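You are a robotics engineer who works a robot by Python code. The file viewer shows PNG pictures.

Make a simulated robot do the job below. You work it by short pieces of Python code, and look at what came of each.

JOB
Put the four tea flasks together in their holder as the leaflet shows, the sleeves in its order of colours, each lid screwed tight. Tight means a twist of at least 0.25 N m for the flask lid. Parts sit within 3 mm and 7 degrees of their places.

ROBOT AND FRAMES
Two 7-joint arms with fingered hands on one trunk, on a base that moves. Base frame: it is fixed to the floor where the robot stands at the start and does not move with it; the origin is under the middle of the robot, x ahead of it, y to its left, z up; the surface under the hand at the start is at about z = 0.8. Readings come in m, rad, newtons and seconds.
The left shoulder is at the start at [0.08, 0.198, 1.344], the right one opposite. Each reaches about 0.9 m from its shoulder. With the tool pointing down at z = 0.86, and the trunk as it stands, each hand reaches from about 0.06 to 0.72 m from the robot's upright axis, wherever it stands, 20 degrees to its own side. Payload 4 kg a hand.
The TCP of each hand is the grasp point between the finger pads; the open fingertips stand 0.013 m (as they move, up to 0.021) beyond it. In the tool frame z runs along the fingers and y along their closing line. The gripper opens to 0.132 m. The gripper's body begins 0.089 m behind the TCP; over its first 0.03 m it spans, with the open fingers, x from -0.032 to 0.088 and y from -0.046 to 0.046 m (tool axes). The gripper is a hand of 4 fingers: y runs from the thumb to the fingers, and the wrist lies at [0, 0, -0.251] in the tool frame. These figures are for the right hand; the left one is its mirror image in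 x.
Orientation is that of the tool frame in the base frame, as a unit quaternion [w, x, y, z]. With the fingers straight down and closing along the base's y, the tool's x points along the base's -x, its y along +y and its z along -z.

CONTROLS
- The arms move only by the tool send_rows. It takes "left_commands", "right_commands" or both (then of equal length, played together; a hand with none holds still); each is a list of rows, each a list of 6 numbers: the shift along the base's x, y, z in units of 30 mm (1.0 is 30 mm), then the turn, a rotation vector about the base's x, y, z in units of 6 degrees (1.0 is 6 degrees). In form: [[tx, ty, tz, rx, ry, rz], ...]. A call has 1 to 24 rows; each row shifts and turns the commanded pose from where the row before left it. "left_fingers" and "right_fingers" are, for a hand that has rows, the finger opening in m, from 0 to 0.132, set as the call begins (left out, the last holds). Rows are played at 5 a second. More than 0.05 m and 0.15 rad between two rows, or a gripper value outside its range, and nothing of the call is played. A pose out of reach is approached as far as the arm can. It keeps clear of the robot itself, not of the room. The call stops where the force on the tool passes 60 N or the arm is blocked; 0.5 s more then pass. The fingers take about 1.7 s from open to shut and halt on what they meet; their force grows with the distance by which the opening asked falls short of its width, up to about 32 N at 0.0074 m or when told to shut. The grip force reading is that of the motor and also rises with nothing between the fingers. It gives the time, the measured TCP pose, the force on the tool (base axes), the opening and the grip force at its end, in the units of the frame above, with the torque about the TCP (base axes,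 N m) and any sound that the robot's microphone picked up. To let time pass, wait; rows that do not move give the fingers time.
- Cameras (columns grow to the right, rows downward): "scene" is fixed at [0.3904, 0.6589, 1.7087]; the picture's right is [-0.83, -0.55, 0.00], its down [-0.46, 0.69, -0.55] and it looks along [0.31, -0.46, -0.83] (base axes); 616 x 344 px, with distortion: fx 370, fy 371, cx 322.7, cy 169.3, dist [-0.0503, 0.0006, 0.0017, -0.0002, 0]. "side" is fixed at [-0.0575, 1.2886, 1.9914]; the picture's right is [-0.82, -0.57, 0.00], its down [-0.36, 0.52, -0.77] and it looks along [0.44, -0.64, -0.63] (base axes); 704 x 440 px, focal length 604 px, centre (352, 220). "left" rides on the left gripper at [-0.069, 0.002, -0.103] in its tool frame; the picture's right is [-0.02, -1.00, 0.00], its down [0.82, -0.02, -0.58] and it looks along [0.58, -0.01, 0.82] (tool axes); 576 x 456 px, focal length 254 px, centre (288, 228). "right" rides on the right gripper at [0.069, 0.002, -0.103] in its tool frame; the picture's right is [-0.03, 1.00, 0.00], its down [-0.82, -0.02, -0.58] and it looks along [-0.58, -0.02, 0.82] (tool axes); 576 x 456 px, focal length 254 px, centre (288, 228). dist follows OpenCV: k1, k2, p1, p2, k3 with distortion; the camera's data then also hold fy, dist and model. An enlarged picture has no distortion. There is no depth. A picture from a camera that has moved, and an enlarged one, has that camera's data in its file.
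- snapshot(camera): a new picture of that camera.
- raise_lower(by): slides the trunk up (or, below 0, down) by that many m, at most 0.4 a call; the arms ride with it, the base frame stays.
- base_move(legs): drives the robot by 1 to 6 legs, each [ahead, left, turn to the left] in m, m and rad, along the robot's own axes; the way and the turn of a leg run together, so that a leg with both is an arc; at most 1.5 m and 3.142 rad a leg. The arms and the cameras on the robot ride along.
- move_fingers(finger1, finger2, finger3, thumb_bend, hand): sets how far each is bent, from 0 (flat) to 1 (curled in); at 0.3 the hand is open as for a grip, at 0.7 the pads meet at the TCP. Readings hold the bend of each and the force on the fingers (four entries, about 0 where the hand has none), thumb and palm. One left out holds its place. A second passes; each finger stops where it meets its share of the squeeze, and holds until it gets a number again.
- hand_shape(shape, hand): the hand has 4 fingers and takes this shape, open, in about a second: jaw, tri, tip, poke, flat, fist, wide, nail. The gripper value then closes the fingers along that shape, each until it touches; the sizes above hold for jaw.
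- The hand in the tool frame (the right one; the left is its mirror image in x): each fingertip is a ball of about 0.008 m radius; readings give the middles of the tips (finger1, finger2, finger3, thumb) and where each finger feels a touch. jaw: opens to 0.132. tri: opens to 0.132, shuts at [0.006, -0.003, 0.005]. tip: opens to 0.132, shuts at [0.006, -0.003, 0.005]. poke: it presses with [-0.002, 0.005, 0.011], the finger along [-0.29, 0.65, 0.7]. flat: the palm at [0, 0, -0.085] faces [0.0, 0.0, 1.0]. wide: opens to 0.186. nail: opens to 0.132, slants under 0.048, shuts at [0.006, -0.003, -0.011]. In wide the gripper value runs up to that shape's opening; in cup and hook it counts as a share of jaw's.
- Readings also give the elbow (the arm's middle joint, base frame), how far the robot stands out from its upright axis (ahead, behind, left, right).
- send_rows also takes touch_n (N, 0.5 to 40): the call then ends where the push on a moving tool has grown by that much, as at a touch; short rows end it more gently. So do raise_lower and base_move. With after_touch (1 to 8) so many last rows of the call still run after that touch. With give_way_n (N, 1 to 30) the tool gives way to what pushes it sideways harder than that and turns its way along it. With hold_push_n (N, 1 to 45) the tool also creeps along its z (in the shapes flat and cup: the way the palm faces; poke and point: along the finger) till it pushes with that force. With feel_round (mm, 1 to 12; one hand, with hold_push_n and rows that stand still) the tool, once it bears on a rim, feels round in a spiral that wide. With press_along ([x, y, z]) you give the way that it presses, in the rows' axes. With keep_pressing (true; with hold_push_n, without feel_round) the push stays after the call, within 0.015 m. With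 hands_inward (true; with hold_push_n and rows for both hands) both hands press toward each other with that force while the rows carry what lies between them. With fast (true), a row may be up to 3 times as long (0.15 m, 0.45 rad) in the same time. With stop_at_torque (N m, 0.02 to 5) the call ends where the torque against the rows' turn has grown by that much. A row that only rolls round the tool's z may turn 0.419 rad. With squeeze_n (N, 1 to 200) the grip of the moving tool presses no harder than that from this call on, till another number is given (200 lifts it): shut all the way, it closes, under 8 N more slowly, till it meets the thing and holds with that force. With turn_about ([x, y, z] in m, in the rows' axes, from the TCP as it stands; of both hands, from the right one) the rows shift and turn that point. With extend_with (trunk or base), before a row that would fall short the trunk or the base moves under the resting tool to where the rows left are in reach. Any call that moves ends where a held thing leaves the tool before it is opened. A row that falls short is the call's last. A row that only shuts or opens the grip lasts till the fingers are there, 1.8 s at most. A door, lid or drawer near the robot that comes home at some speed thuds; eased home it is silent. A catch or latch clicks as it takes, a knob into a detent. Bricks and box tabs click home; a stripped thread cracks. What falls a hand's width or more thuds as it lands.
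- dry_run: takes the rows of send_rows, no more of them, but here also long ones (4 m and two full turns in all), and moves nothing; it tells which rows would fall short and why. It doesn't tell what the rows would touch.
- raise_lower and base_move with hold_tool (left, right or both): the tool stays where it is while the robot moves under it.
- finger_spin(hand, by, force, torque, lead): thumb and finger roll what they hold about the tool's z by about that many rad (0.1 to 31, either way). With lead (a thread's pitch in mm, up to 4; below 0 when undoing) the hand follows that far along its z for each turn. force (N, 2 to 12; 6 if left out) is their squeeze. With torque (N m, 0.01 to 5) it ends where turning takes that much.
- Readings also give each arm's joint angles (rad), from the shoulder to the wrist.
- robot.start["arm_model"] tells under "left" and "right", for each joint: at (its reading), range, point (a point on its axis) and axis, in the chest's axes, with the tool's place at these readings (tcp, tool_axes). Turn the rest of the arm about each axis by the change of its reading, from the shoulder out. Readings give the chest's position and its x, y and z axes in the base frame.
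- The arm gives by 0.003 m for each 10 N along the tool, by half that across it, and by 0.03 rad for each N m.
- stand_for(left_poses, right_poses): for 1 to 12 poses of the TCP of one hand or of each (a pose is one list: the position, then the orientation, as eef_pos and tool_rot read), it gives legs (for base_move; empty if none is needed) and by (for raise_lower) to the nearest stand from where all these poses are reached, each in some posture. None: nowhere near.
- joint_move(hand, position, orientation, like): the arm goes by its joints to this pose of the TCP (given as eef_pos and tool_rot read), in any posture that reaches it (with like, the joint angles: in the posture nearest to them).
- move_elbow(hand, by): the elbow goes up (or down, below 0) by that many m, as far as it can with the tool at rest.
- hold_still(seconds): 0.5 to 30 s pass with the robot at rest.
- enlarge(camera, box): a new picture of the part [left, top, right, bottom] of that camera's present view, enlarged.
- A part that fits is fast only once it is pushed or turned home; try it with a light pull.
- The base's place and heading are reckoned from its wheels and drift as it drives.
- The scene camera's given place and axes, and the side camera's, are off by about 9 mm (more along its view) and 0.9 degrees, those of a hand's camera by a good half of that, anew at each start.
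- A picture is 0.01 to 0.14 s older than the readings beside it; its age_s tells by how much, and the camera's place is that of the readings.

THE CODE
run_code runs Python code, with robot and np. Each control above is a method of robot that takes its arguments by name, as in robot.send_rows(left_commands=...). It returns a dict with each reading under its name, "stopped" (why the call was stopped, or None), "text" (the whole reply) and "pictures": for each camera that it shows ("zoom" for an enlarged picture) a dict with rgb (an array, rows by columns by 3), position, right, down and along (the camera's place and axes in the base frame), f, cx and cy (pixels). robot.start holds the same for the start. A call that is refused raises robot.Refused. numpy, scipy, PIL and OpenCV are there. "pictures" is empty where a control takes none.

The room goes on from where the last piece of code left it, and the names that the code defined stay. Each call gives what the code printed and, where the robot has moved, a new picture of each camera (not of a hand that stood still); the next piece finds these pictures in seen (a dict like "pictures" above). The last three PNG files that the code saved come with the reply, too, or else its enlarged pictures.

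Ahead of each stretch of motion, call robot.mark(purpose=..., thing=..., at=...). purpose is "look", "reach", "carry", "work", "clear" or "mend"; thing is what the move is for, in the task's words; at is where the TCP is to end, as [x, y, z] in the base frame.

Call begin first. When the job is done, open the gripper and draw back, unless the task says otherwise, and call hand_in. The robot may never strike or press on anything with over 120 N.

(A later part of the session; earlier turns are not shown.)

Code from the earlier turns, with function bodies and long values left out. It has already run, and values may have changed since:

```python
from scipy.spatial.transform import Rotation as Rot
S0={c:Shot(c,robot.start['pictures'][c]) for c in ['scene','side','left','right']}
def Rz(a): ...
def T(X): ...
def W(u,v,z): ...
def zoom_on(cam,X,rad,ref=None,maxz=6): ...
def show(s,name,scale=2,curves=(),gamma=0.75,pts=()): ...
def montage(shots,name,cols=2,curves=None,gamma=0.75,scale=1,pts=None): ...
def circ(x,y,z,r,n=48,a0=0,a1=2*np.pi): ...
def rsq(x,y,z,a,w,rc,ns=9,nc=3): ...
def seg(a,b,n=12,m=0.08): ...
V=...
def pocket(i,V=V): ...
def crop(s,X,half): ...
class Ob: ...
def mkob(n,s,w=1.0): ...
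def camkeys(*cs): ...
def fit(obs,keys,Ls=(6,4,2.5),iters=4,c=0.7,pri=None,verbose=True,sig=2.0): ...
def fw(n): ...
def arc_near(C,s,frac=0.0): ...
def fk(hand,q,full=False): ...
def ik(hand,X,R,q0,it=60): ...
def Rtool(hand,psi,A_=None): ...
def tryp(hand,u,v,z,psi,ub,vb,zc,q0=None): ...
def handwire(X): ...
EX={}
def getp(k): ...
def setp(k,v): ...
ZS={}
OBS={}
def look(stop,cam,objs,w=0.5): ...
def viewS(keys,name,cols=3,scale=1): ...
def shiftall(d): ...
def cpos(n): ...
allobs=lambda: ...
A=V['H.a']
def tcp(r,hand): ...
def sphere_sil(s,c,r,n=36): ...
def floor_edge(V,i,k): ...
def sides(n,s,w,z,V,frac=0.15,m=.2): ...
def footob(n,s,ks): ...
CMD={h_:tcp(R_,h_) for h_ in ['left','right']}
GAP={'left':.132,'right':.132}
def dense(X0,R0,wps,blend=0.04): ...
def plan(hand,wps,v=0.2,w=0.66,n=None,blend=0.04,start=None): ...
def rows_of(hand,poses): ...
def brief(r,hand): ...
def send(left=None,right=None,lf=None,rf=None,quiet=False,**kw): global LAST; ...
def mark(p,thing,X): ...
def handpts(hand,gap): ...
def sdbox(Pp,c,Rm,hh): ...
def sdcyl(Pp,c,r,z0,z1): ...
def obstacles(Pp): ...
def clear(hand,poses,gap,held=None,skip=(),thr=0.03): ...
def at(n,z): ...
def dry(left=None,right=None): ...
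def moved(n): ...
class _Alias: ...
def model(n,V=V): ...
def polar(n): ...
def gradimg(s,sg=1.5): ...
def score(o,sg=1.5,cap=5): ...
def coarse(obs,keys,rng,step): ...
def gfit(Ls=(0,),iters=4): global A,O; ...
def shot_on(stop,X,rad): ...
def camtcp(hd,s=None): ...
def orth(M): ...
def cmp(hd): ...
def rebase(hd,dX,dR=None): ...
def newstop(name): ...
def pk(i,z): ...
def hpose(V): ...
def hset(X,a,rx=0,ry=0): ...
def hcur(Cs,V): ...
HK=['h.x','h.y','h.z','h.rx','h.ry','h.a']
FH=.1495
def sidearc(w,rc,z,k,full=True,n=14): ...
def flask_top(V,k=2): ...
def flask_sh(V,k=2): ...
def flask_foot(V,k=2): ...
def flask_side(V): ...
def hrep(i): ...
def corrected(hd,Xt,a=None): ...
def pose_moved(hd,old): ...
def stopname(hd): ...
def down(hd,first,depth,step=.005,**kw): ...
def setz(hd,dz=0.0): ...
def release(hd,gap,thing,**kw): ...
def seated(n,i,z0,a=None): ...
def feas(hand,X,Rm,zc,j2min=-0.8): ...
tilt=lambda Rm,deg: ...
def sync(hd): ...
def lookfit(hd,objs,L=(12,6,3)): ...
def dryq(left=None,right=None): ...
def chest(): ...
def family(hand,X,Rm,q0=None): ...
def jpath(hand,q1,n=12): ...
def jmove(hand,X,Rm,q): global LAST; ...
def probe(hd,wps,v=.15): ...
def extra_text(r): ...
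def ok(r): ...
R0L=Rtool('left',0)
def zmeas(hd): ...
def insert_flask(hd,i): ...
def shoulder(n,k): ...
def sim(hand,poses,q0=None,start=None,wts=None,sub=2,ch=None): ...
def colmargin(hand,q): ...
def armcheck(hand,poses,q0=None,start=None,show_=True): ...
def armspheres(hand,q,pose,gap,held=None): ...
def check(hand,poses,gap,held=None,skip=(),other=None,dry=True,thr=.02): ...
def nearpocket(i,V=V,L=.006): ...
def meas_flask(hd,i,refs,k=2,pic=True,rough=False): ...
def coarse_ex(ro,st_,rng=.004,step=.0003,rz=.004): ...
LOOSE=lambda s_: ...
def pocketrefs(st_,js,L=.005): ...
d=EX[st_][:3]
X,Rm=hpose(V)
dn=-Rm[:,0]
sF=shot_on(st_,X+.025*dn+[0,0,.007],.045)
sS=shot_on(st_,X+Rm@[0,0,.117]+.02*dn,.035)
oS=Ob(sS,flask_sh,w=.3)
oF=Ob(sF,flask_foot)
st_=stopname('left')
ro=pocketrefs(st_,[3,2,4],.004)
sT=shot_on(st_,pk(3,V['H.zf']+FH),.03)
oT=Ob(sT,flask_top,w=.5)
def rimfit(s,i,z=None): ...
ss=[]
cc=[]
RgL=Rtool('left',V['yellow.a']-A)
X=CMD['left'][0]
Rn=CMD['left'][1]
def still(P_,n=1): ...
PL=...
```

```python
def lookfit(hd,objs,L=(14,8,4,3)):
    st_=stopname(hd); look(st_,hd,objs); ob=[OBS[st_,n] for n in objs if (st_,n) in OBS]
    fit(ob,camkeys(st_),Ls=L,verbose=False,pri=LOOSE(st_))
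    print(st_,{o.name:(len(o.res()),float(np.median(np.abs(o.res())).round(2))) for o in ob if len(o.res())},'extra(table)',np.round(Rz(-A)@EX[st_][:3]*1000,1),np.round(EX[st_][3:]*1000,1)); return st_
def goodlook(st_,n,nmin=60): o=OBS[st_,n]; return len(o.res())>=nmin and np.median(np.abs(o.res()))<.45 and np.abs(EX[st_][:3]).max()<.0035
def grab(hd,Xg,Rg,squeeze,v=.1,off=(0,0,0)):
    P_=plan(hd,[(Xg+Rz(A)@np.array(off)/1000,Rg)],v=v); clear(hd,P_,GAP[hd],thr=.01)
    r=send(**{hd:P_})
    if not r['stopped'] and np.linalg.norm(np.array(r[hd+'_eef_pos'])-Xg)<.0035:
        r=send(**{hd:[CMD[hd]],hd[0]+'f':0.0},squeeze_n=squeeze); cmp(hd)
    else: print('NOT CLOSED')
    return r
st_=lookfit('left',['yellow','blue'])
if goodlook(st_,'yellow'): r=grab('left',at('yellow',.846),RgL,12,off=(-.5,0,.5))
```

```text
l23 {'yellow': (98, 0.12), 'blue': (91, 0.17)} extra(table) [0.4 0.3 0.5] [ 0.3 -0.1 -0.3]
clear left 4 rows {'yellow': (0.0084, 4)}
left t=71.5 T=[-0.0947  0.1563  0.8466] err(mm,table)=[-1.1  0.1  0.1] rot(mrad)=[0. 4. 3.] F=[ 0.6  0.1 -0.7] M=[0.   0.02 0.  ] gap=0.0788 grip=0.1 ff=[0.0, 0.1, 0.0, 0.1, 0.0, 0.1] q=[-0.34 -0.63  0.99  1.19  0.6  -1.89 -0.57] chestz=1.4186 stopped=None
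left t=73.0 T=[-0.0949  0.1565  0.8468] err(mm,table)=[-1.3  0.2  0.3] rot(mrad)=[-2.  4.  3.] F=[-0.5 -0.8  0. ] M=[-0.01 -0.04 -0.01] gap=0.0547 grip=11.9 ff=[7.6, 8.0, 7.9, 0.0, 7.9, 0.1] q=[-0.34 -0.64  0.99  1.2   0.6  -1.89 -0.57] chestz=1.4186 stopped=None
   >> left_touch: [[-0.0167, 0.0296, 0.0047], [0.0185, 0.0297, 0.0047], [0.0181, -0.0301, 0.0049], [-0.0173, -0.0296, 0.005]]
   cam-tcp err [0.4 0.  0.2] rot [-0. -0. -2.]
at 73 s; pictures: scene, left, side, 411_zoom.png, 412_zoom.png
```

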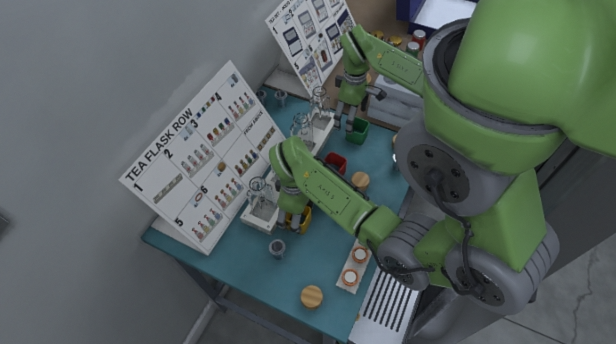

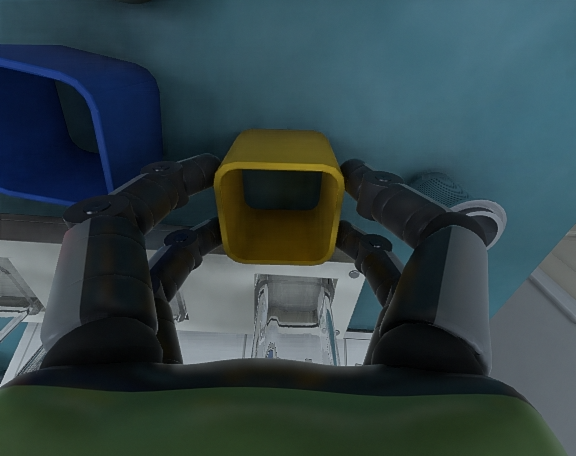

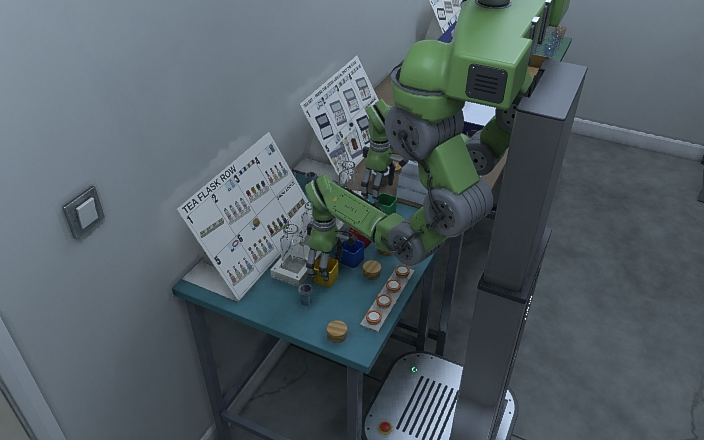

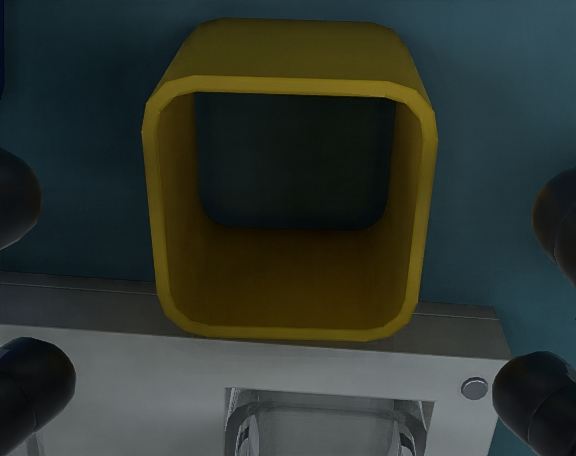

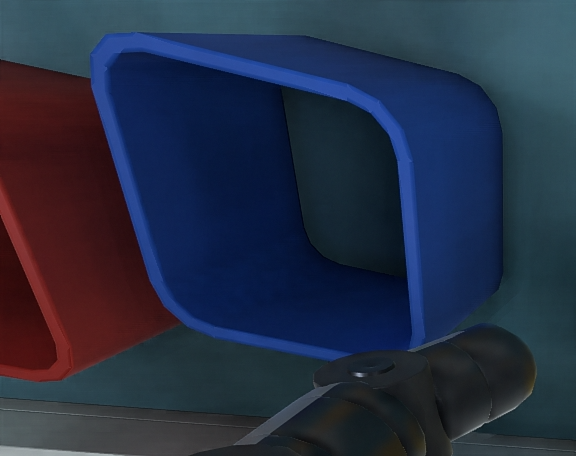

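```python
heldS=np.array([[sx*.0215,sy*.0215,z,.008] for sx in(-1,0,1) for sy in(-1,0,1) for z in(.042,.02,0.003) if sx or sy])
SH=.055
def sleeve_top(V): return hcur([rsq(0,0,SH,0,V['sl.wo'],V['sl.ro'],12,4),rsq(0,0,SH,0,V['sl.wi'],V['sl.ri'],12,4)],V)
def sleeve_bot(V): return hcur([sidearc(V['sl.wo'],V['sl.ro'],0,2)],V)
def rim(V,far=False): return [circ(V['t.x'],V['t.y'],V['t.z'],r,48,*((A-1.75,A+1.75) if far else (0,2*np.pi))) for r in (V['fl.ro'],V['fl.ri'])]
TK=['t.x','t.y','t.z']
def meas_sleeve(hd,i,tilt=(0,0)):
    st_=stopname(hd); look(st_,hd,[]); X,Rm=hpose(V)
    s=shot_on(st_,X+[0,0,.043],.042); V['t.x'],V['t.y'],V['t.z']=pk(i,V['H.zf']+FH)
    oT=Ob(s,sleeve_top,[-1,1]); oB=Ob(s,sleeve_bot); oR=Ob(s,lambda V:rim(V,True))
    coarse([oT],['h.x','h.y','h.z'],.004,.0008); fit([oT],['h.x','h.y','h.z','h.a'],Ls=(8,5),verbose=False)
    fit([oT],HK,Ls=(5,3),verbose=False); fit([oT,oB],HK,Ls=(8,4,3),verbose=False)
    coarse([oR],TK,[.004,.004,.003],[.0004,.0004,.001]); sd=fit([oR],TK,Ls=(4,3),verbose=False)
    X,Rm=hpose(V); Tt=np.array([V[k] for k in TK])
    print('res',[(len(o.res()),np.median(np.abs(o.res())).round(2)) for o in (oT,oB,oR)],'rim vs nominal',np.round(Rz(-A)@(Tt-pk(i,V['H.zf']+FH))*1000,1),'sd',np.round([1000*sd[k] for k in TK],2))
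    print('sleeve bottom vs rim',np.round(Rz(-A)@(X-Tt)*1000,2),'tilt/yaw',np.round(np.array([V['h.rx'],V['h.ry'],(V['h.a']-A+np.pi/4)%(np.pi/2)-np.pi/4])*1000,1))
    show(s,'a.png',1.6,sleeve_top(V)+sleeve_bot(V)+rim(V,True)); return Tt
ty=T(at('yellow',0))
wps=[(W(ty[0],ty[1]-.003,.93),RgL,.03),(W(-.075,.095,1.022),R0L,.03),(pk(2,1.022),R0L,.012),(pk(2,.987),R0L)]
PL=still(plan('left',wps,v=.17))
if check('left',PL,.055,heldS,skip=['yellow','table']):
    mark('carry','yellow sleeve',pk(2,.88))
    r=send(left=PL); cmp('left')
    hset(CMD['left'][0]+[0,0,-.0503],A); Tt=meas_sleeve('left',2)
```

```text
clear left 12 rows {'holder': (0.0199, 1), 'f2': (-0.009, 12)}
arm left: column 0.057 (row 11, end 0.057) ikerr 0.2 limit j3 0.16 elbow z 1.14 q [-0.48 -0.24  1.24  0.83  0.85 -2.31 -0.24]
   arm-arm 0.134 (row 11)
dry: every row is in reach
left t=76.6 T=[-0.0003  0.0561  0.9847] err(mm,table)=[-0.3 -1.1 -2.3] rot(mrad)=[ 2. -2.  3.] F=[-0.6  0.4  0.3] M=[-0.01  0.   -0.03] gap=0.0535 grip=11.7 ff=[10.0, 10.6, 10.2, 0.0, 10.4, 0.0] q=[-0.49 -0.25  1.24  0.84  0.84 -2.31 -0.23] chestz=1.4192 stopped=None
   >> left_touch: [[-0.0166, 0.0291, 0.0052], [0.0182, 0.03, 0.0045], [0.0177, -0.0288, 0.0058], [-0.017, -0.0297, 0.0044]]
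   cam-tcp err [-0.5 -1.2 -1.4] rot [ 2. -2.  4.]
res [(123, np.float64(0.64)), (10, np.float64(0.91)), (98, np.float64(0.22))] rim vs nominal [-1.1 -0.5  0.2] sd [0.46 0.09 0.67]
sleeve bottom vs rim [  1.18  -1.58 -18.64] tilt/yaw [-4.4 -6.   5.7]
at 77 s; pictures: scene, left, side, a.png
```

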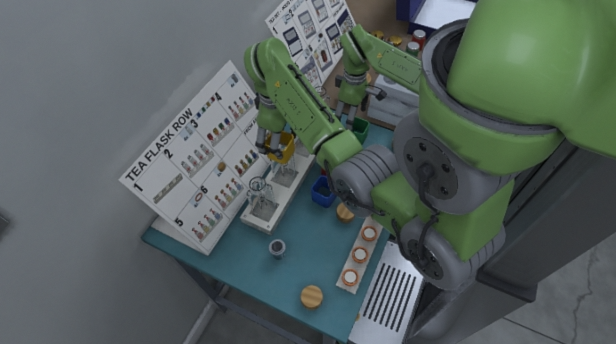

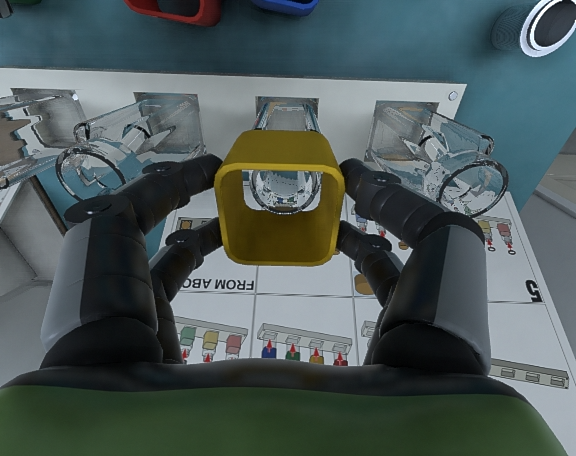

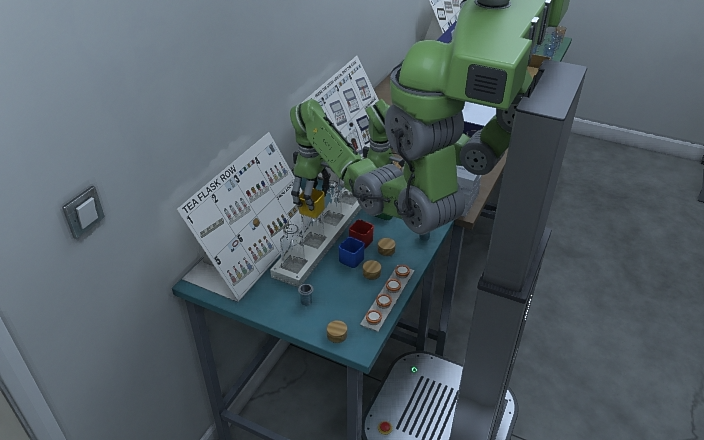

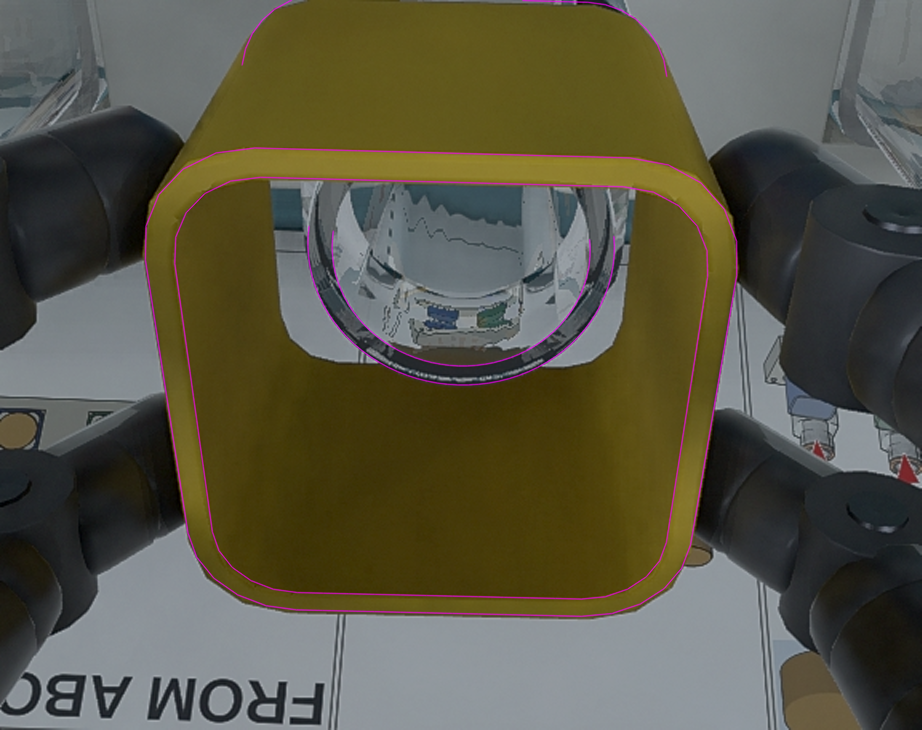

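```python
def sleeve_bot(V):
    w=V['sl.wi']/2
    return hcur([sidearc(V['sl.wo'],V['sl.ro'],0,2),sidearc(V['sl.wi'],V['sl.ri'],0,0)]+[seg([.016,sg*w,0],[-.002,sg*w,0],n=10,m=0) for sg in(-1,1)],V)
def meas_sleeve(hd,i):
    st_=stopname(hd); look(st_,hd,[]); X,Rm=hpose(V)
    s=shot_on(st_,X+Rm@[-.004,0,.04],.047); V['t.x'],V['t.y'],V['t.z']=pk(i,V['H.zf']+FH)
    oT=Ob(s,sleeve_top,[-1,1],w=.5); oB=Ob(s,sleeve_bot); oR=Ob(s,lambda V:rim(V,True))
    coarse([oT],['h.x','h.y','h.z'],.004,.0008); fit([oT],['h.x','h.y','h.z','h.a'],Ls=(8,5),verbose=False)
    fit([oT],HK,Ls=(5,3),verbose=False); fit([oT,oB],HK,Ls=(10,5,3),verbose=False)
    coarse([oR],TK,[.004,.004,.003],[.0004,.0004,.001]); sd=fit([oR],TK,Ls=(4,3),verbose=False)
    X,Rm=hpose(V); Tt=np.array([V[k] for k in TK])
    print('res',[(len(o.res()),np.median(np.abs(o.res())).round(2)) for o in (oT,oB,oR)],'rim vs nominal',np.round(Rz(-A)@(Tt-pk(i,V['H.zf']+FH))*1000,1),'sd',np.round([1000*sd[k] for k in TK],2))
    print('sleeve bottom vs rim',np.round(Rz(-A)@(X-Tt)*1000,2),'tilt/yaw',np.round(np.array([V['h.rx'],V['h.ry'],(V['h.a']-A+np.pi/4)%(np.pi/2)-np.pi/4])*1000,1))
    show(s,'a.png',1.6,sleeve_top(V)+sleeve_bot(V)+rim(V,True)); return Tt
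Tt=meas_sleeve('left',2)
```

```text
res [(125, np.float64(0.35)), (73, np.float64(0.47)), (98, np.float64(0.21))] rim vs nominal [-1.1 -0.5  0.2] sd [0.51 0.1  0.74]
sleeve bottom vs rim [  1.61  -1.58 -18.49] tilt/yaw [ -4.5 -14.3   5.8]
at 77 s; pictures: a.png
```

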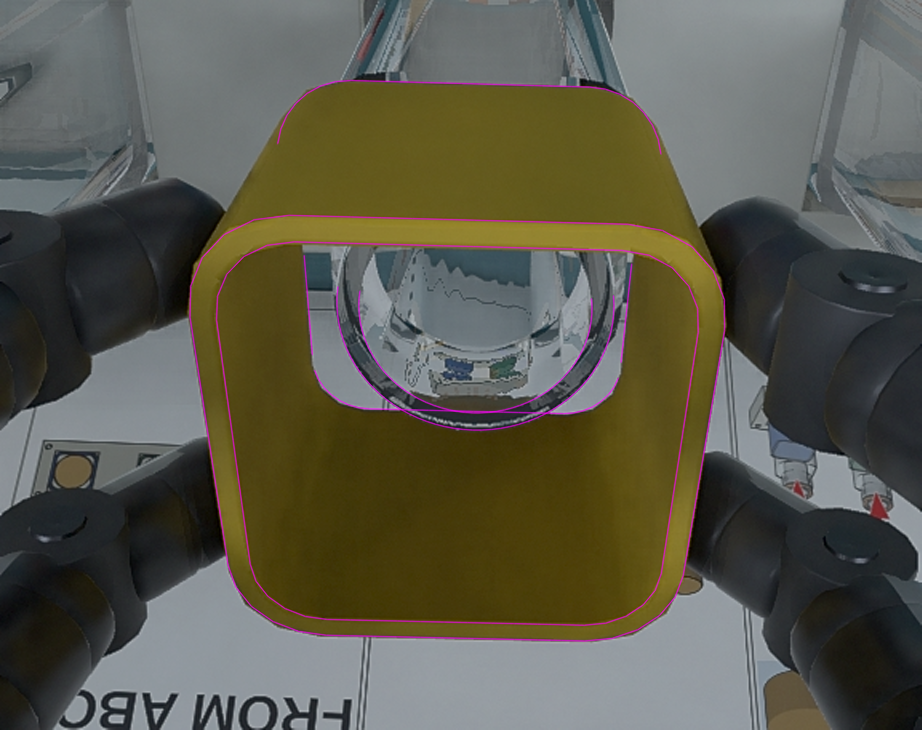

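```python
def slide_sleeve(hd,Tt,touch=6):
    z0=zmeas(hd); h0=V['h.z']-V['t.z']+V['H.zf']+FH; e=z0-CMD[hd][0][2]
    tg=corrected(hd,np.r_[Tt[:2],V['h.z']-.004]); depth=h0-.004-(V['H.zf']+V['fl.hf'])+.004
    r=down(hd,tg,depth,step=.0075,touch_n=touch); setz(hd,-e)
    print('sleeve bottom above foot (mm)',round((h0-(z0-zmeas(hd))-V['H.zf']-V['fl.hf'])*1000,1)); return r
r=slide_sleeve('left',Tt)
```

```text
left t=81.8 T=[-0.0014  0.0568  0.8808] err(mm,table)=[-0.6 -1.8  3.1] rot(mrad)=[ 0. -3.  1.] F=[ 0.5 -0.5  0.1] M=[ 0.02 -0.03 -0.01] gap=0.0537 grip=12.1 ff=[10.2, 10.8, 10.5, 0.0, 10.5, 0.0] q=[-0.49 -0.15  0.94  0.81  0.65 -1.97 -0.44] chestz=1.4192 stopped=stopped in row 16 (left hand): the force on the tool changed by as much as was asked; the commanded pose now lies on the row's line, as far along as the tool got
   >> left_touch: [[-0.0164, 0.0301, 0.0044], [0.019, 0.0299, 0.0046], [0.0181, -0.0288, 0.0049], [-0.0172, -0.0294, 0.0061]] | stopped in row 16 (left hand): the force on the tool changed by as much as was asked; the commanded pose now lies on the row's line, as far along as the tool got
sleeve bottom above foot (mm) 0.5
at 82 s; pictures: scene, left, side
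```

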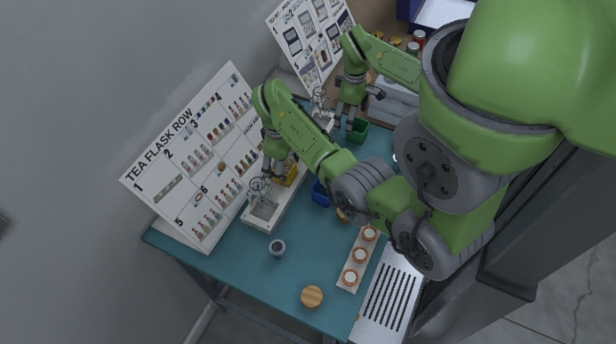

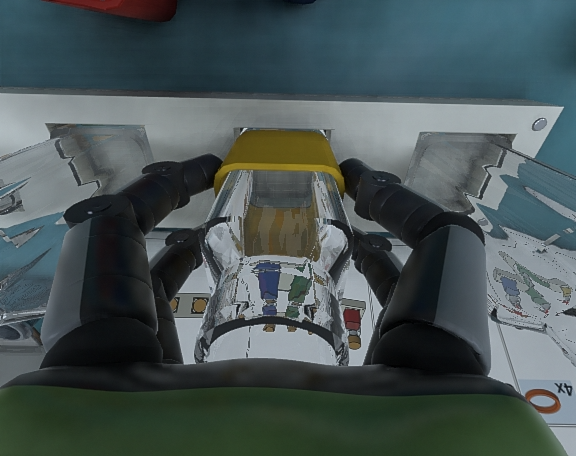

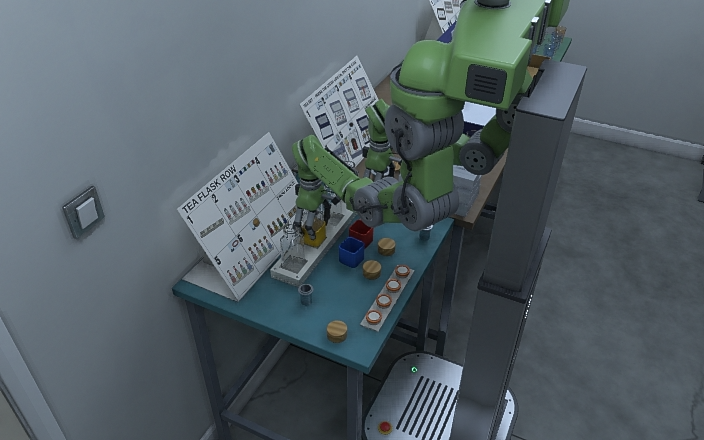

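```python
seated('yellow',2,V['H.zf']+V['fl.hf'])
psiR=V['red.a']-A-np.pi/2; RgL=Rtool('left',psiR); X,Rn=CMD['left']; tx=T(X); GAP['left']=.078
PL=still(plan('left',[(W(-.02,tx[1],.905),Rn,.02),(W(-.095,tx[1],.915),Rn,.025),(W(-.122,.01,.91),Rtool('left',psiR*.6),.02),(at('red',.892),RgL)],v=.17,w=.7))
if check('left',PL,.078):
    release('left',.078,'yellow sleeve')
    mark('reach','red sleeve',at('red',.846))
    r=send(left=PL); cmp('left')
    st_=lookfit('left',['red','lC','blue'])
```

```text
clear left 18 rows {'f2': (0.0026, 1), 'yellow': (0.0066, 1)}
arm left: column 0.060 (row 1, end 0.089) ikerr 0.1 limit j3 0.48 elbow z 1.14 q [-0.83 -0.27  0.88  1.08  0.71 -2.09 -1.71]
   arm-arm 0.028 (row 17)
dry: every row is in reach
left t=87.5 T=[-0.1128 -0.0332  0.8897] err(mm,table)=[-0.2 -2.1 -2.3] rot(mrad)=[2. 4. 3.] F=[-0.4  0.2  1. ] M=[ 0.01 -0.01 -0.02] gap=0.0775 grip=0.0 ff=[0.0, 0.0, 0.0, 0.0, 0.0, 0.1] q=[-0.83 -0.28  0.92  1.05  0.71 -2.09 -1.71] chestz=1.4192 stopped=None
   cam-tcp err [ 0.3 -1.7 -2.3] rot [2. 6. 2.]
l26 {'red': (98, 0.37), 'lC': (40, 0.62), 'blue': (52, 0.54)} extra(table) [-0.1  2.4  0.5] [ 0.  -0.   0.4]
at 88 s; pictures: scene, left, side, 435_zoom.png, 436_zoom.png, 437_zoom.png
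```

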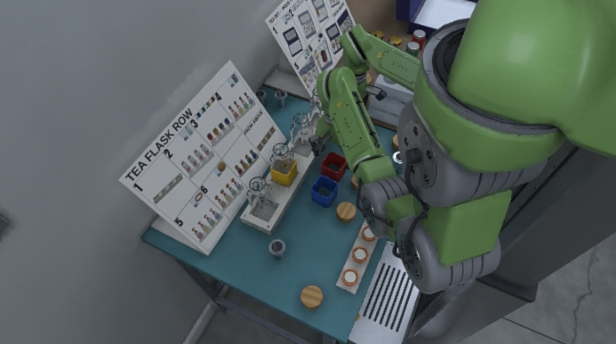

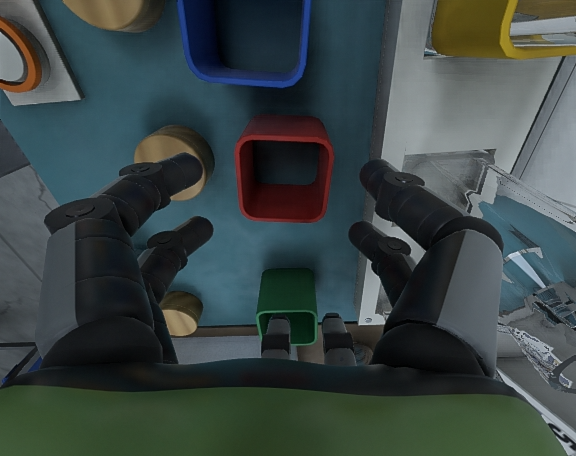

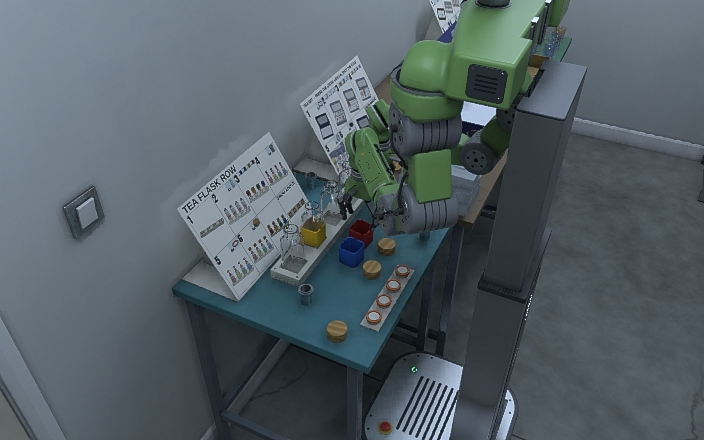

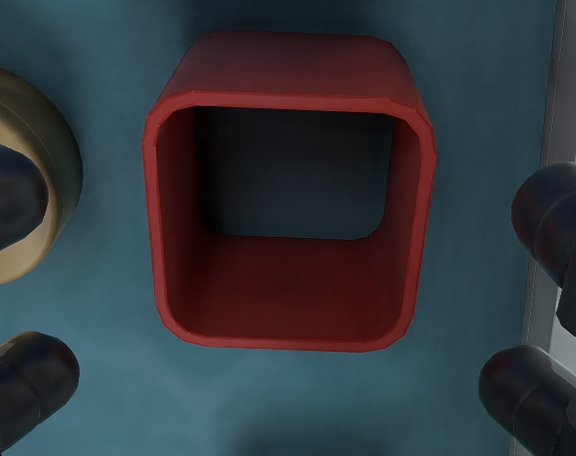

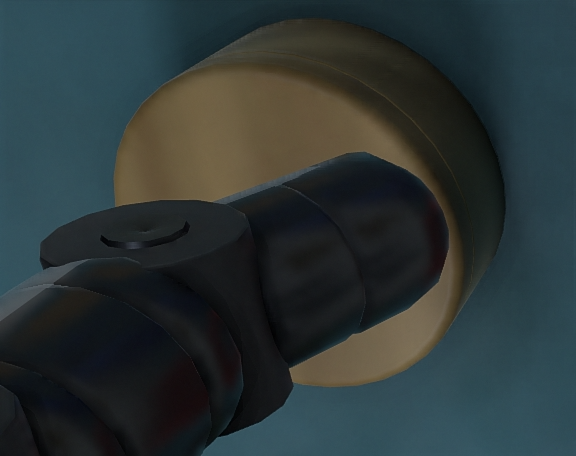

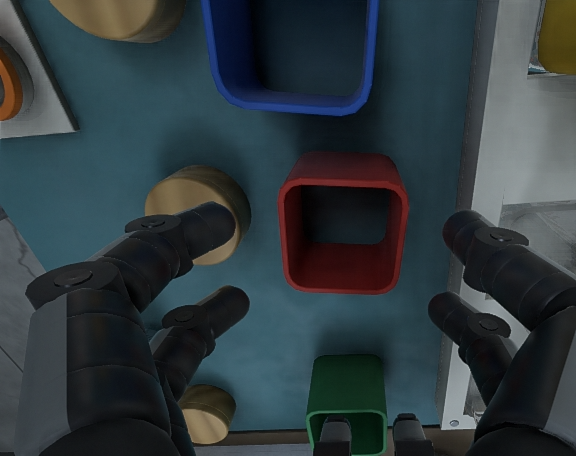

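```python
def viserr(st_):
    s=ZS[st_,'full']; hd=s.cam; X,Rm=camtcp(hd,s); e=EX[st_]
    X=s.p0+e[:3]+Rot.from_rotvec(e[3:]).as_matrix()@(X-s.p0)
    d=Rz(-A)@(X-CMD[hd][0])*1000; print('   seen err',np.round(d,1)); return d
d=viserr(st_)
r=grab('left',at('red',.846),RgL,12,off=-d*[1,1,.7])
tr=T(at('red',0))
wps=[(W(tr[0],tr[1]+.003,.925),RgL,.03),(W(-.085,.13,1.022),R0L,.03),(pk(1,1.022),R0L,.012),(pk(1,.987),R0L)]
PL=still(plan('left',wps,v=.17,w=.7)); print(check('left',PL,.055,heldS,skip=['red','table']))
```

```text
seen err [ 0.2  0.7 -1.8]
clear left 4 rows {'red': (0.0075, 4), 'lC': (0.0081, 4)}
left t=88.7 T=[-0.1134 -0.0323  0.8462] err(mm,table)=[-0.5 -0.5 -1. ] rot(mrad)=[2. 4. 6.] F=[-0.3  0.5 -0.3] M=[0.03 0.03 0.01] gap=0.0775 grip=0.1 ff=[0.1, 0.0, 0.1, 0.1, 0.0, 0.1] q=[-0.84 -0.22  0.79  1.    0.62 -1.92 -1.79] chestz=1.4192 stopped=None
left t=90.2 T=[-0.1133 -0.0322  0.8463] err(mm,table)=[-0.4 -0.4 -0.9] rot(mrad)=[4. 5. 6.] F=[-1.2 -0.8 -1.4] M=[ 0.01 -0.01 -0.01] gap=0.0534 grip=12.5 ff=[8.8, 8.6, 8.4, 0.1, 8.8, 0.1] q=[-0.84 -0.22  0.79  1.    0.62 -1.92 -1.79] chestz=1.4192 stopped=None
   >> left_touch: [[-0.018, 0.0297, 0.0053], [0.0177, 0.0302, 0.006], [0.0179, -0.0289, 0.0055], [-0.0181, -0.0292, 0.0052]]
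   cam-tcp err [-0.6 -0.1 -0.9] rot [1. 5. 3.]
clear left 21 rows {'f1': (-0.0091, 20)}
arm left: column 0.038 (row 20, end 0.038) ikerr 0.2 limit j3 0.05 elbow z 1.14 q [-0.22 -0.46  1.38  0.91  0.85 -2.31 -0.51]
   arm-arm 0.028 (row 1)
dry: every row is in reach
True
at 90 s; pictures: scene, left, side
```

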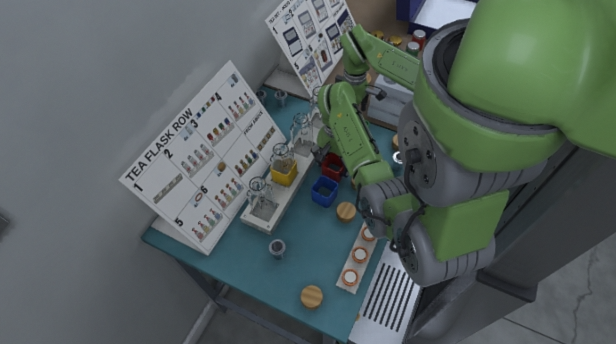

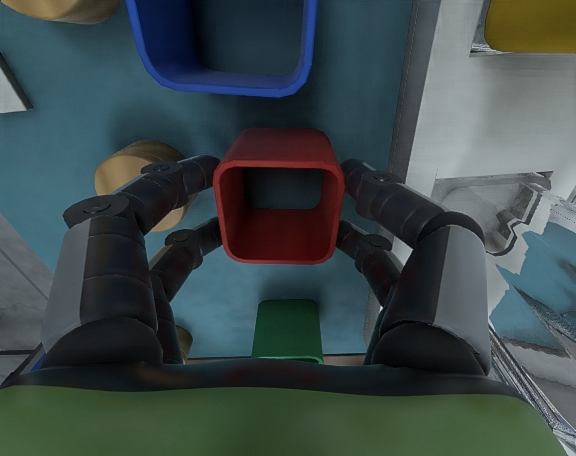

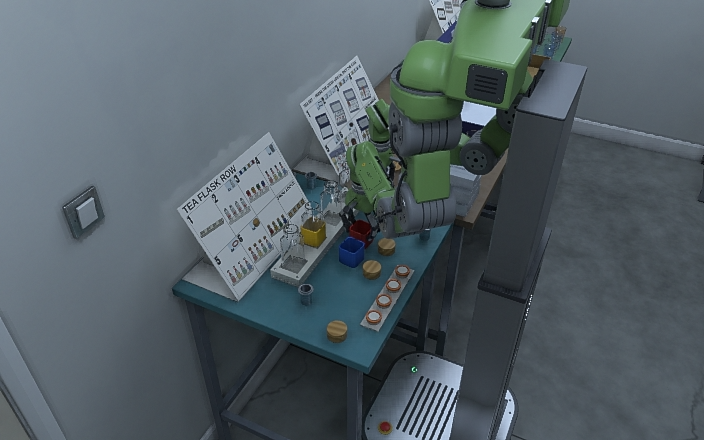

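```python
mark('carry','red sleeve',pk(1,.88))
r=send(left=PL); cmp('left')
hset(CMD['left'][0]+[0,0,-.0503],A); Tt=meas_sleeve('left',1)
```

```text
left t=94.7 T=[-0.0013  0.1723  0.9865] err(mm,table)=[-1.3  0.5 -0.5] rot(mrad)=[-2.  0.  3.] F=[1.  0.4 0.4] M=[-0.01  0.02 -0.02] gap=0.0534 grip=12.2 ff=[10.6, 10.5, 10.3, 0.1, 10.5, 0.1] q=[-0.22 -0.46  1.35  0.97  0.88 -2.36 -0.46] chestz=1.4149 stopped=None
   >> left_touch: [[-0.0183, 0.0299, 0.0052], [0.0183, 0.0302, 0.0044], [0.0187, -0.0292, 0.0052], [-0.0177, -0.0288, 0.0059]]
   cam-tcp err [-1.2  0.4 -0.1] rot [-1. -1.  2.]
res [(120, np.float64(0.41)), (72, np.float64(0.38)), (98, np.float64(0.34))] rim vs nominal [-0.5 -1.   0.5] sd [0.53 0.1  0.76]
sleeve bottom vs rim [ -1.14   0.71 -16.99] tilt/yaw [ -2.2 -17.9  11.5]
at 95 s; pictures: scene, left, side, a.png
```

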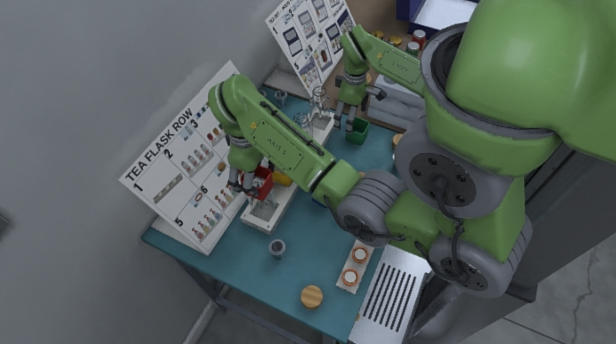

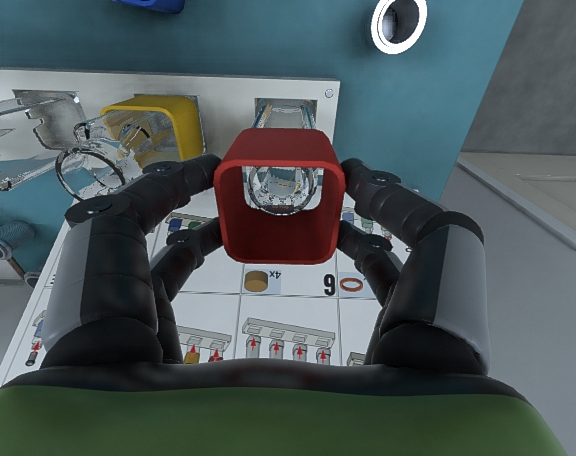

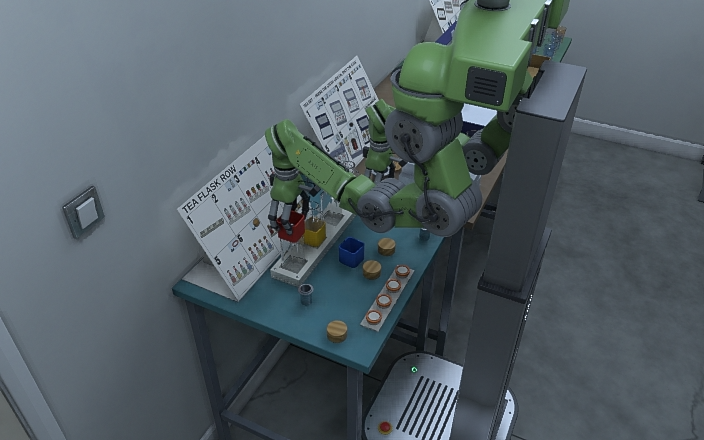

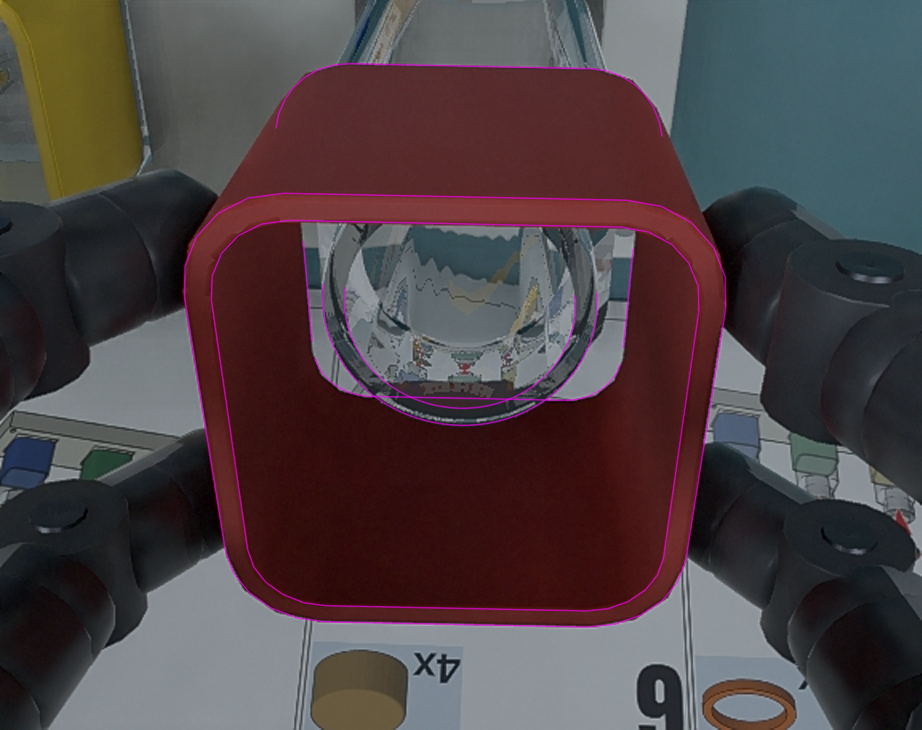

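```python
def unbias():
    mid=hpose(V)[0]+hpose(V)[1]@[0,0,.02]; V['h.ry']+=.011; V['h.x'],V['h.y'],V['h.z']=mid-hpose(V)[1]@[0,0,.02]
unbias(); r=slide_sleeve('left',Tt)
```

```text
left t=99.9 T=[0.0011 0.1709 0.8795] err(mm,table)=[-0.6 -0.   3.4] rot(mrad)=[ 2. -1.  1.] F=[-0.4  0.1  0.8] M=[ 0.01  0.06 -0.03] gap=0.0535 grip=12.3 ff=[11.5, 11.0, 11.3, 0.0, 11.4, 0.0] q=[-0.23 -0.34  1.02  0.94  0.66 -2.01 -0.69] chestz=1.4149 stopped=stopped in row 16 (left hand): the force on the tool changed by as much as was asked; the commanded pose now lies on the row's line, as far along as the tool got
   >> left_touch: [[-0.0183, 0.0308, 0.005], [0.0178, 0.03, 0.0055], [0.0181, -0.0299, 0.0054], [-0.0183, -0.0284, 0.0049]] | stopped in row 16 (left hand): the force on the tool changed by as much as was asked; the commanded pose now lies on the row's line, as far along as the tool got
sleeve bottom above foot (mm) -0.1
at 100 s; pictures: scene, left, side
```

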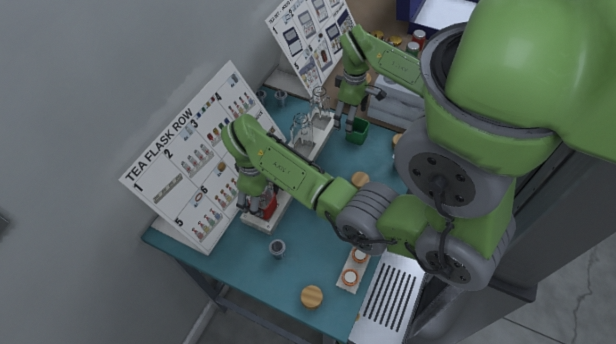

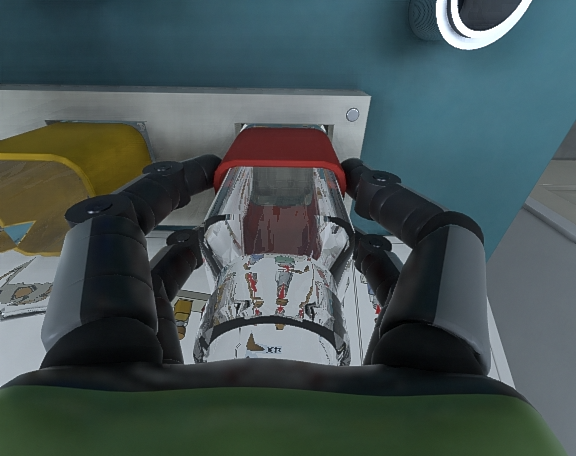

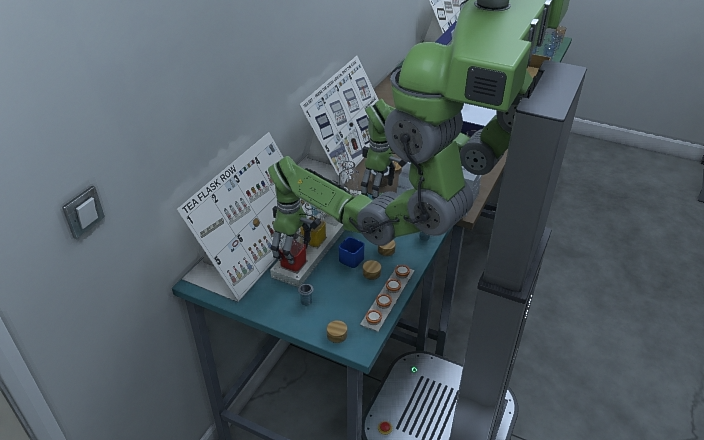

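```python
seated('red',1,V['H.zf']+V['fl.hf'])
def Rtab(rv): return Rot.from_rotvec(Rz(A)@np.array(rv,float)).as_matrix()
X,Rn=CMD['left']; tx=T(X); GAP['left']=.078
TG=Rtab([-np.radians(7.5),0,0]); RgR=TG@Rtool('right',V['green.a']-A)
PL=still(plan('left',[(W(-.015,tx[1],.908),Rn,.02),(W(-.085,tx[1],.915),Rn,.03),(at('sA',.895),R0L)],v=.17))
PR=still(plan('right',[(at('green',.89),RgR)],n=len(PL)-1))
g1=check('left',PL,.078,other=PR); clear('right',PR,.082)
armcheck('right',PR+plan('right',[(at('green',.845),RgR)],start=PR[-1]))
if g1:
    release('left',.078,'red sleeve')
    mark('reach','green sleeve',at('green',.845))
    r=send(PL,PR); cmp('left'); cmp('right'); print(colmargin('right',r['right_joint angles']),colmargin('left',r['left_joint angles']))
    sr_=lookfit('right',['green']); d=viserr(sr_)
```

```text
clear left 8 rows {'f1': (0.0033, 1), 'red': (0.0067, 1)}
arm left: column 0.007 (row 7, end 0.007) ikerr 0.1 limit j2 0.39 elbow z 1.15 q [ 0.01 -0.76  1.13  1.3   0.7  -2.06 -0.88]
arm right: column -0.007 (row 1, end 0.001) ikerr 0.0 limit j2 0.34 elbow z 1.14 q [ 0.05 -0.81  1.01  1.48  2.32  2.06  0.83]
   arm-arm 0.218 (row 3)
dry: every row is in reach
clear right 8 rows {'green': (0.018, 7)}
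arm right: column -0.007 (row 1, end 0.002) ikerr 0.2 limit j2 0.34 elbow z 1.13 q [ 0.05 -0.74  0.89  1.42  2.4   1.9   0.93]
left t=103.2 T=[-0.0899  0.2558  0.895 ] err(mm,table)=[-1.6 -0.9  0. ] rot(mrad)=[-2.  0. -5.] F=[-0.  -0.2 -0.8] M=[-0.04 -0.    0.02] gap=0.077 grip=0.1 ff=[0.1, 0.0, 0.0, 0.0, 0.0, 0.0] q=[ 0.   -0.77  1.13  1.29  0.68 -2.04 -0.89] chestz=1.4203 stopped=None
right t=103.2 T=[-0.122  -0.1868  0.8903] err(mm,table)=[ 0.4 -0.2  0.3] rot(mrad)=[-4. -0.  3.] F=[0.3 0.2 0.4] M=[ 0.    0.01 -0.02] gap=0.0805 grip=0.1 ff=[0.1, 0.1, 0.0, 0.1, 0.1, 0.0] q=[ 0.06 -0.81  1.    1.48  2.33  2.04  0.84] chestz=1.4203 stopped=None
   cam-tcp err [-2.2 -1.3  0.1] rot [-2. -1. -6.]
   cam-tcp err [-0.6 -0.2  0.9] rot [-3.  1.  4.]
-7.113908228995047e-05 0.008242255103591
r28 {'green': (94, 0.23)} extra(table) [-0.4  2.   1. ] [ 0.1 -0.   0. ]
   seen err [-1.   1.8  1.9]
at 103 s; pictures: scene, right, left, side, 460_zoom.png
```

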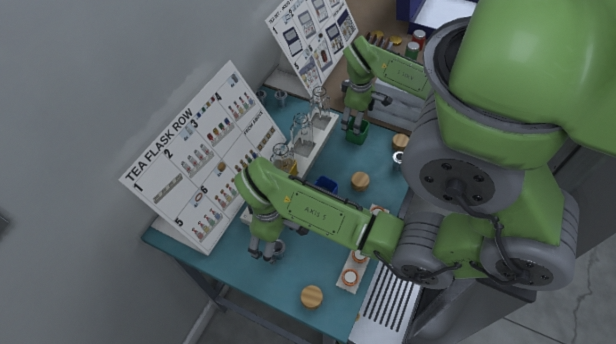

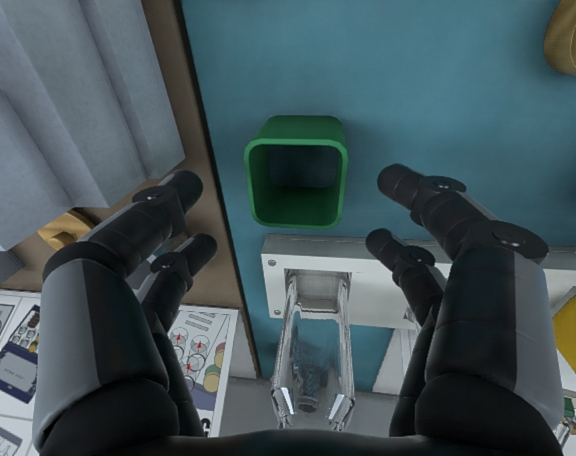

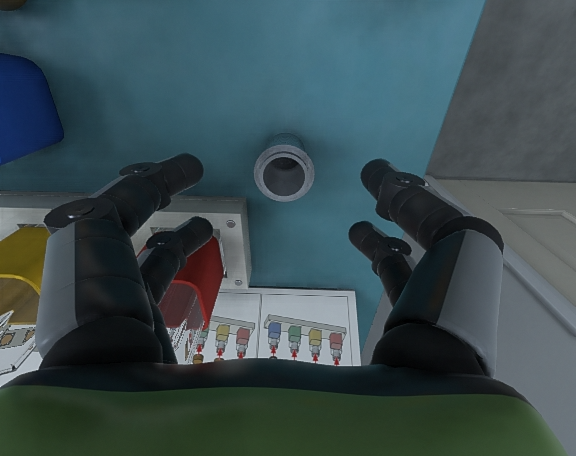

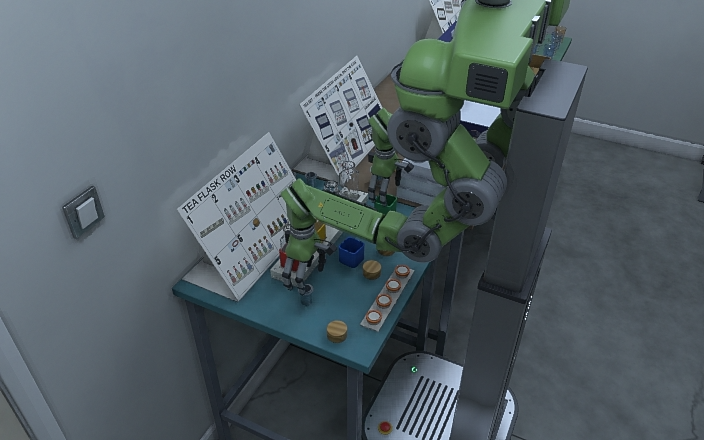

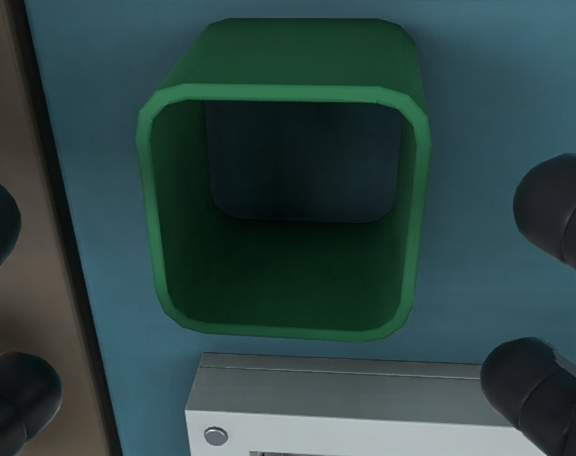

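```python
r=grab('right',at('green',.845),RgR,11,off=-d*[1,1,.7]+[0,.65,0])
def inhand_sleeve(hd):
    st_=stopname(hd); look(st_,hd,[]); X,Rm=hpose(V); s=shot_on(st_,X+Rm@[-.004,0,.04],.047)
    oT=Ob(s,sleeve_top,[-1,1],w=.5); oB=Ob(s,sleeve_bot)
    coarse([oT],['h.x','h.y','h.z'],.004,.0008); fit([oT],HK,Ls=(14,8,5,3),verbose=False); fit([oT,oB],HK,Ls=(14,8,5,3),verbose=False)
    print([(len(o.res()),np.median(np.abs(o.res())).round(2)) for o in (oT,oB)],T(hpose(V)[0]),[round(V[k],4) for k in HK[3:]]); show(s,'a.png',1.5,sleeve_top(V)+sleeve_bot(V))
hset(at('green',V['zt']),V['green.a']); inhand_sleeve('right')
```

```text
clear right 4 rows {'green': (0.0078, 4)}
right t=104.4 T=[-0.1208 -0.1877  0.8438] err(mm,table)=[ 0.5 -0.   0.1] rot(mrad)=[-4. -0.  3.] F=[ 0.5 -0.1 -0.2] M=[ 0.02  0.04 -0.02] gap=0.0805 grip=0.1 ff=[0.0, 0.1, 0.0, 0.0, 0.0, 0.0] q=[ 0.06 -0.72  0.87  1.41  2.41  1.88  0.93] chestz=1.4203 stopped=None
right t=106.2 T=[-0.1208 -0.1876  0.844 ] err(mm,table)=[0.5 0.1 0.3] rot(mrad)=[-2. -1.  3.] F=[-0.2  0.6  1. ] M=[-0.04  0.04 -0.01] gap=0.0539 grip=10.7 ff=[9.1, 9.0, 8.8, 0.1, 9.3, 0.0] q=[ 0.06 -0.72  0.87  1.41  2.41  1.88  0.93] chestz=1.4203 stopped=None
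   >> right_touch: [[0.0181, 0.0301, 0.006], [-0.0168, 0.03, 0.0058], [-0.0164, -0.0289, 0.0043], [0.0191, -0.0286, 0.0039]]
   cam-tcp err [ 0.4  1.6 -0.9] rot [-2.  0.  4.]
[(105, np.float64(0.3)), (72, np.float64(0.19))] [-0.1215 -0.1871  0.7945] [np.float64(-0.0116), np.float64(-0.0033), np.float64(0.1259)]
at 106 s; pictures: scene, right, side, a.png
```

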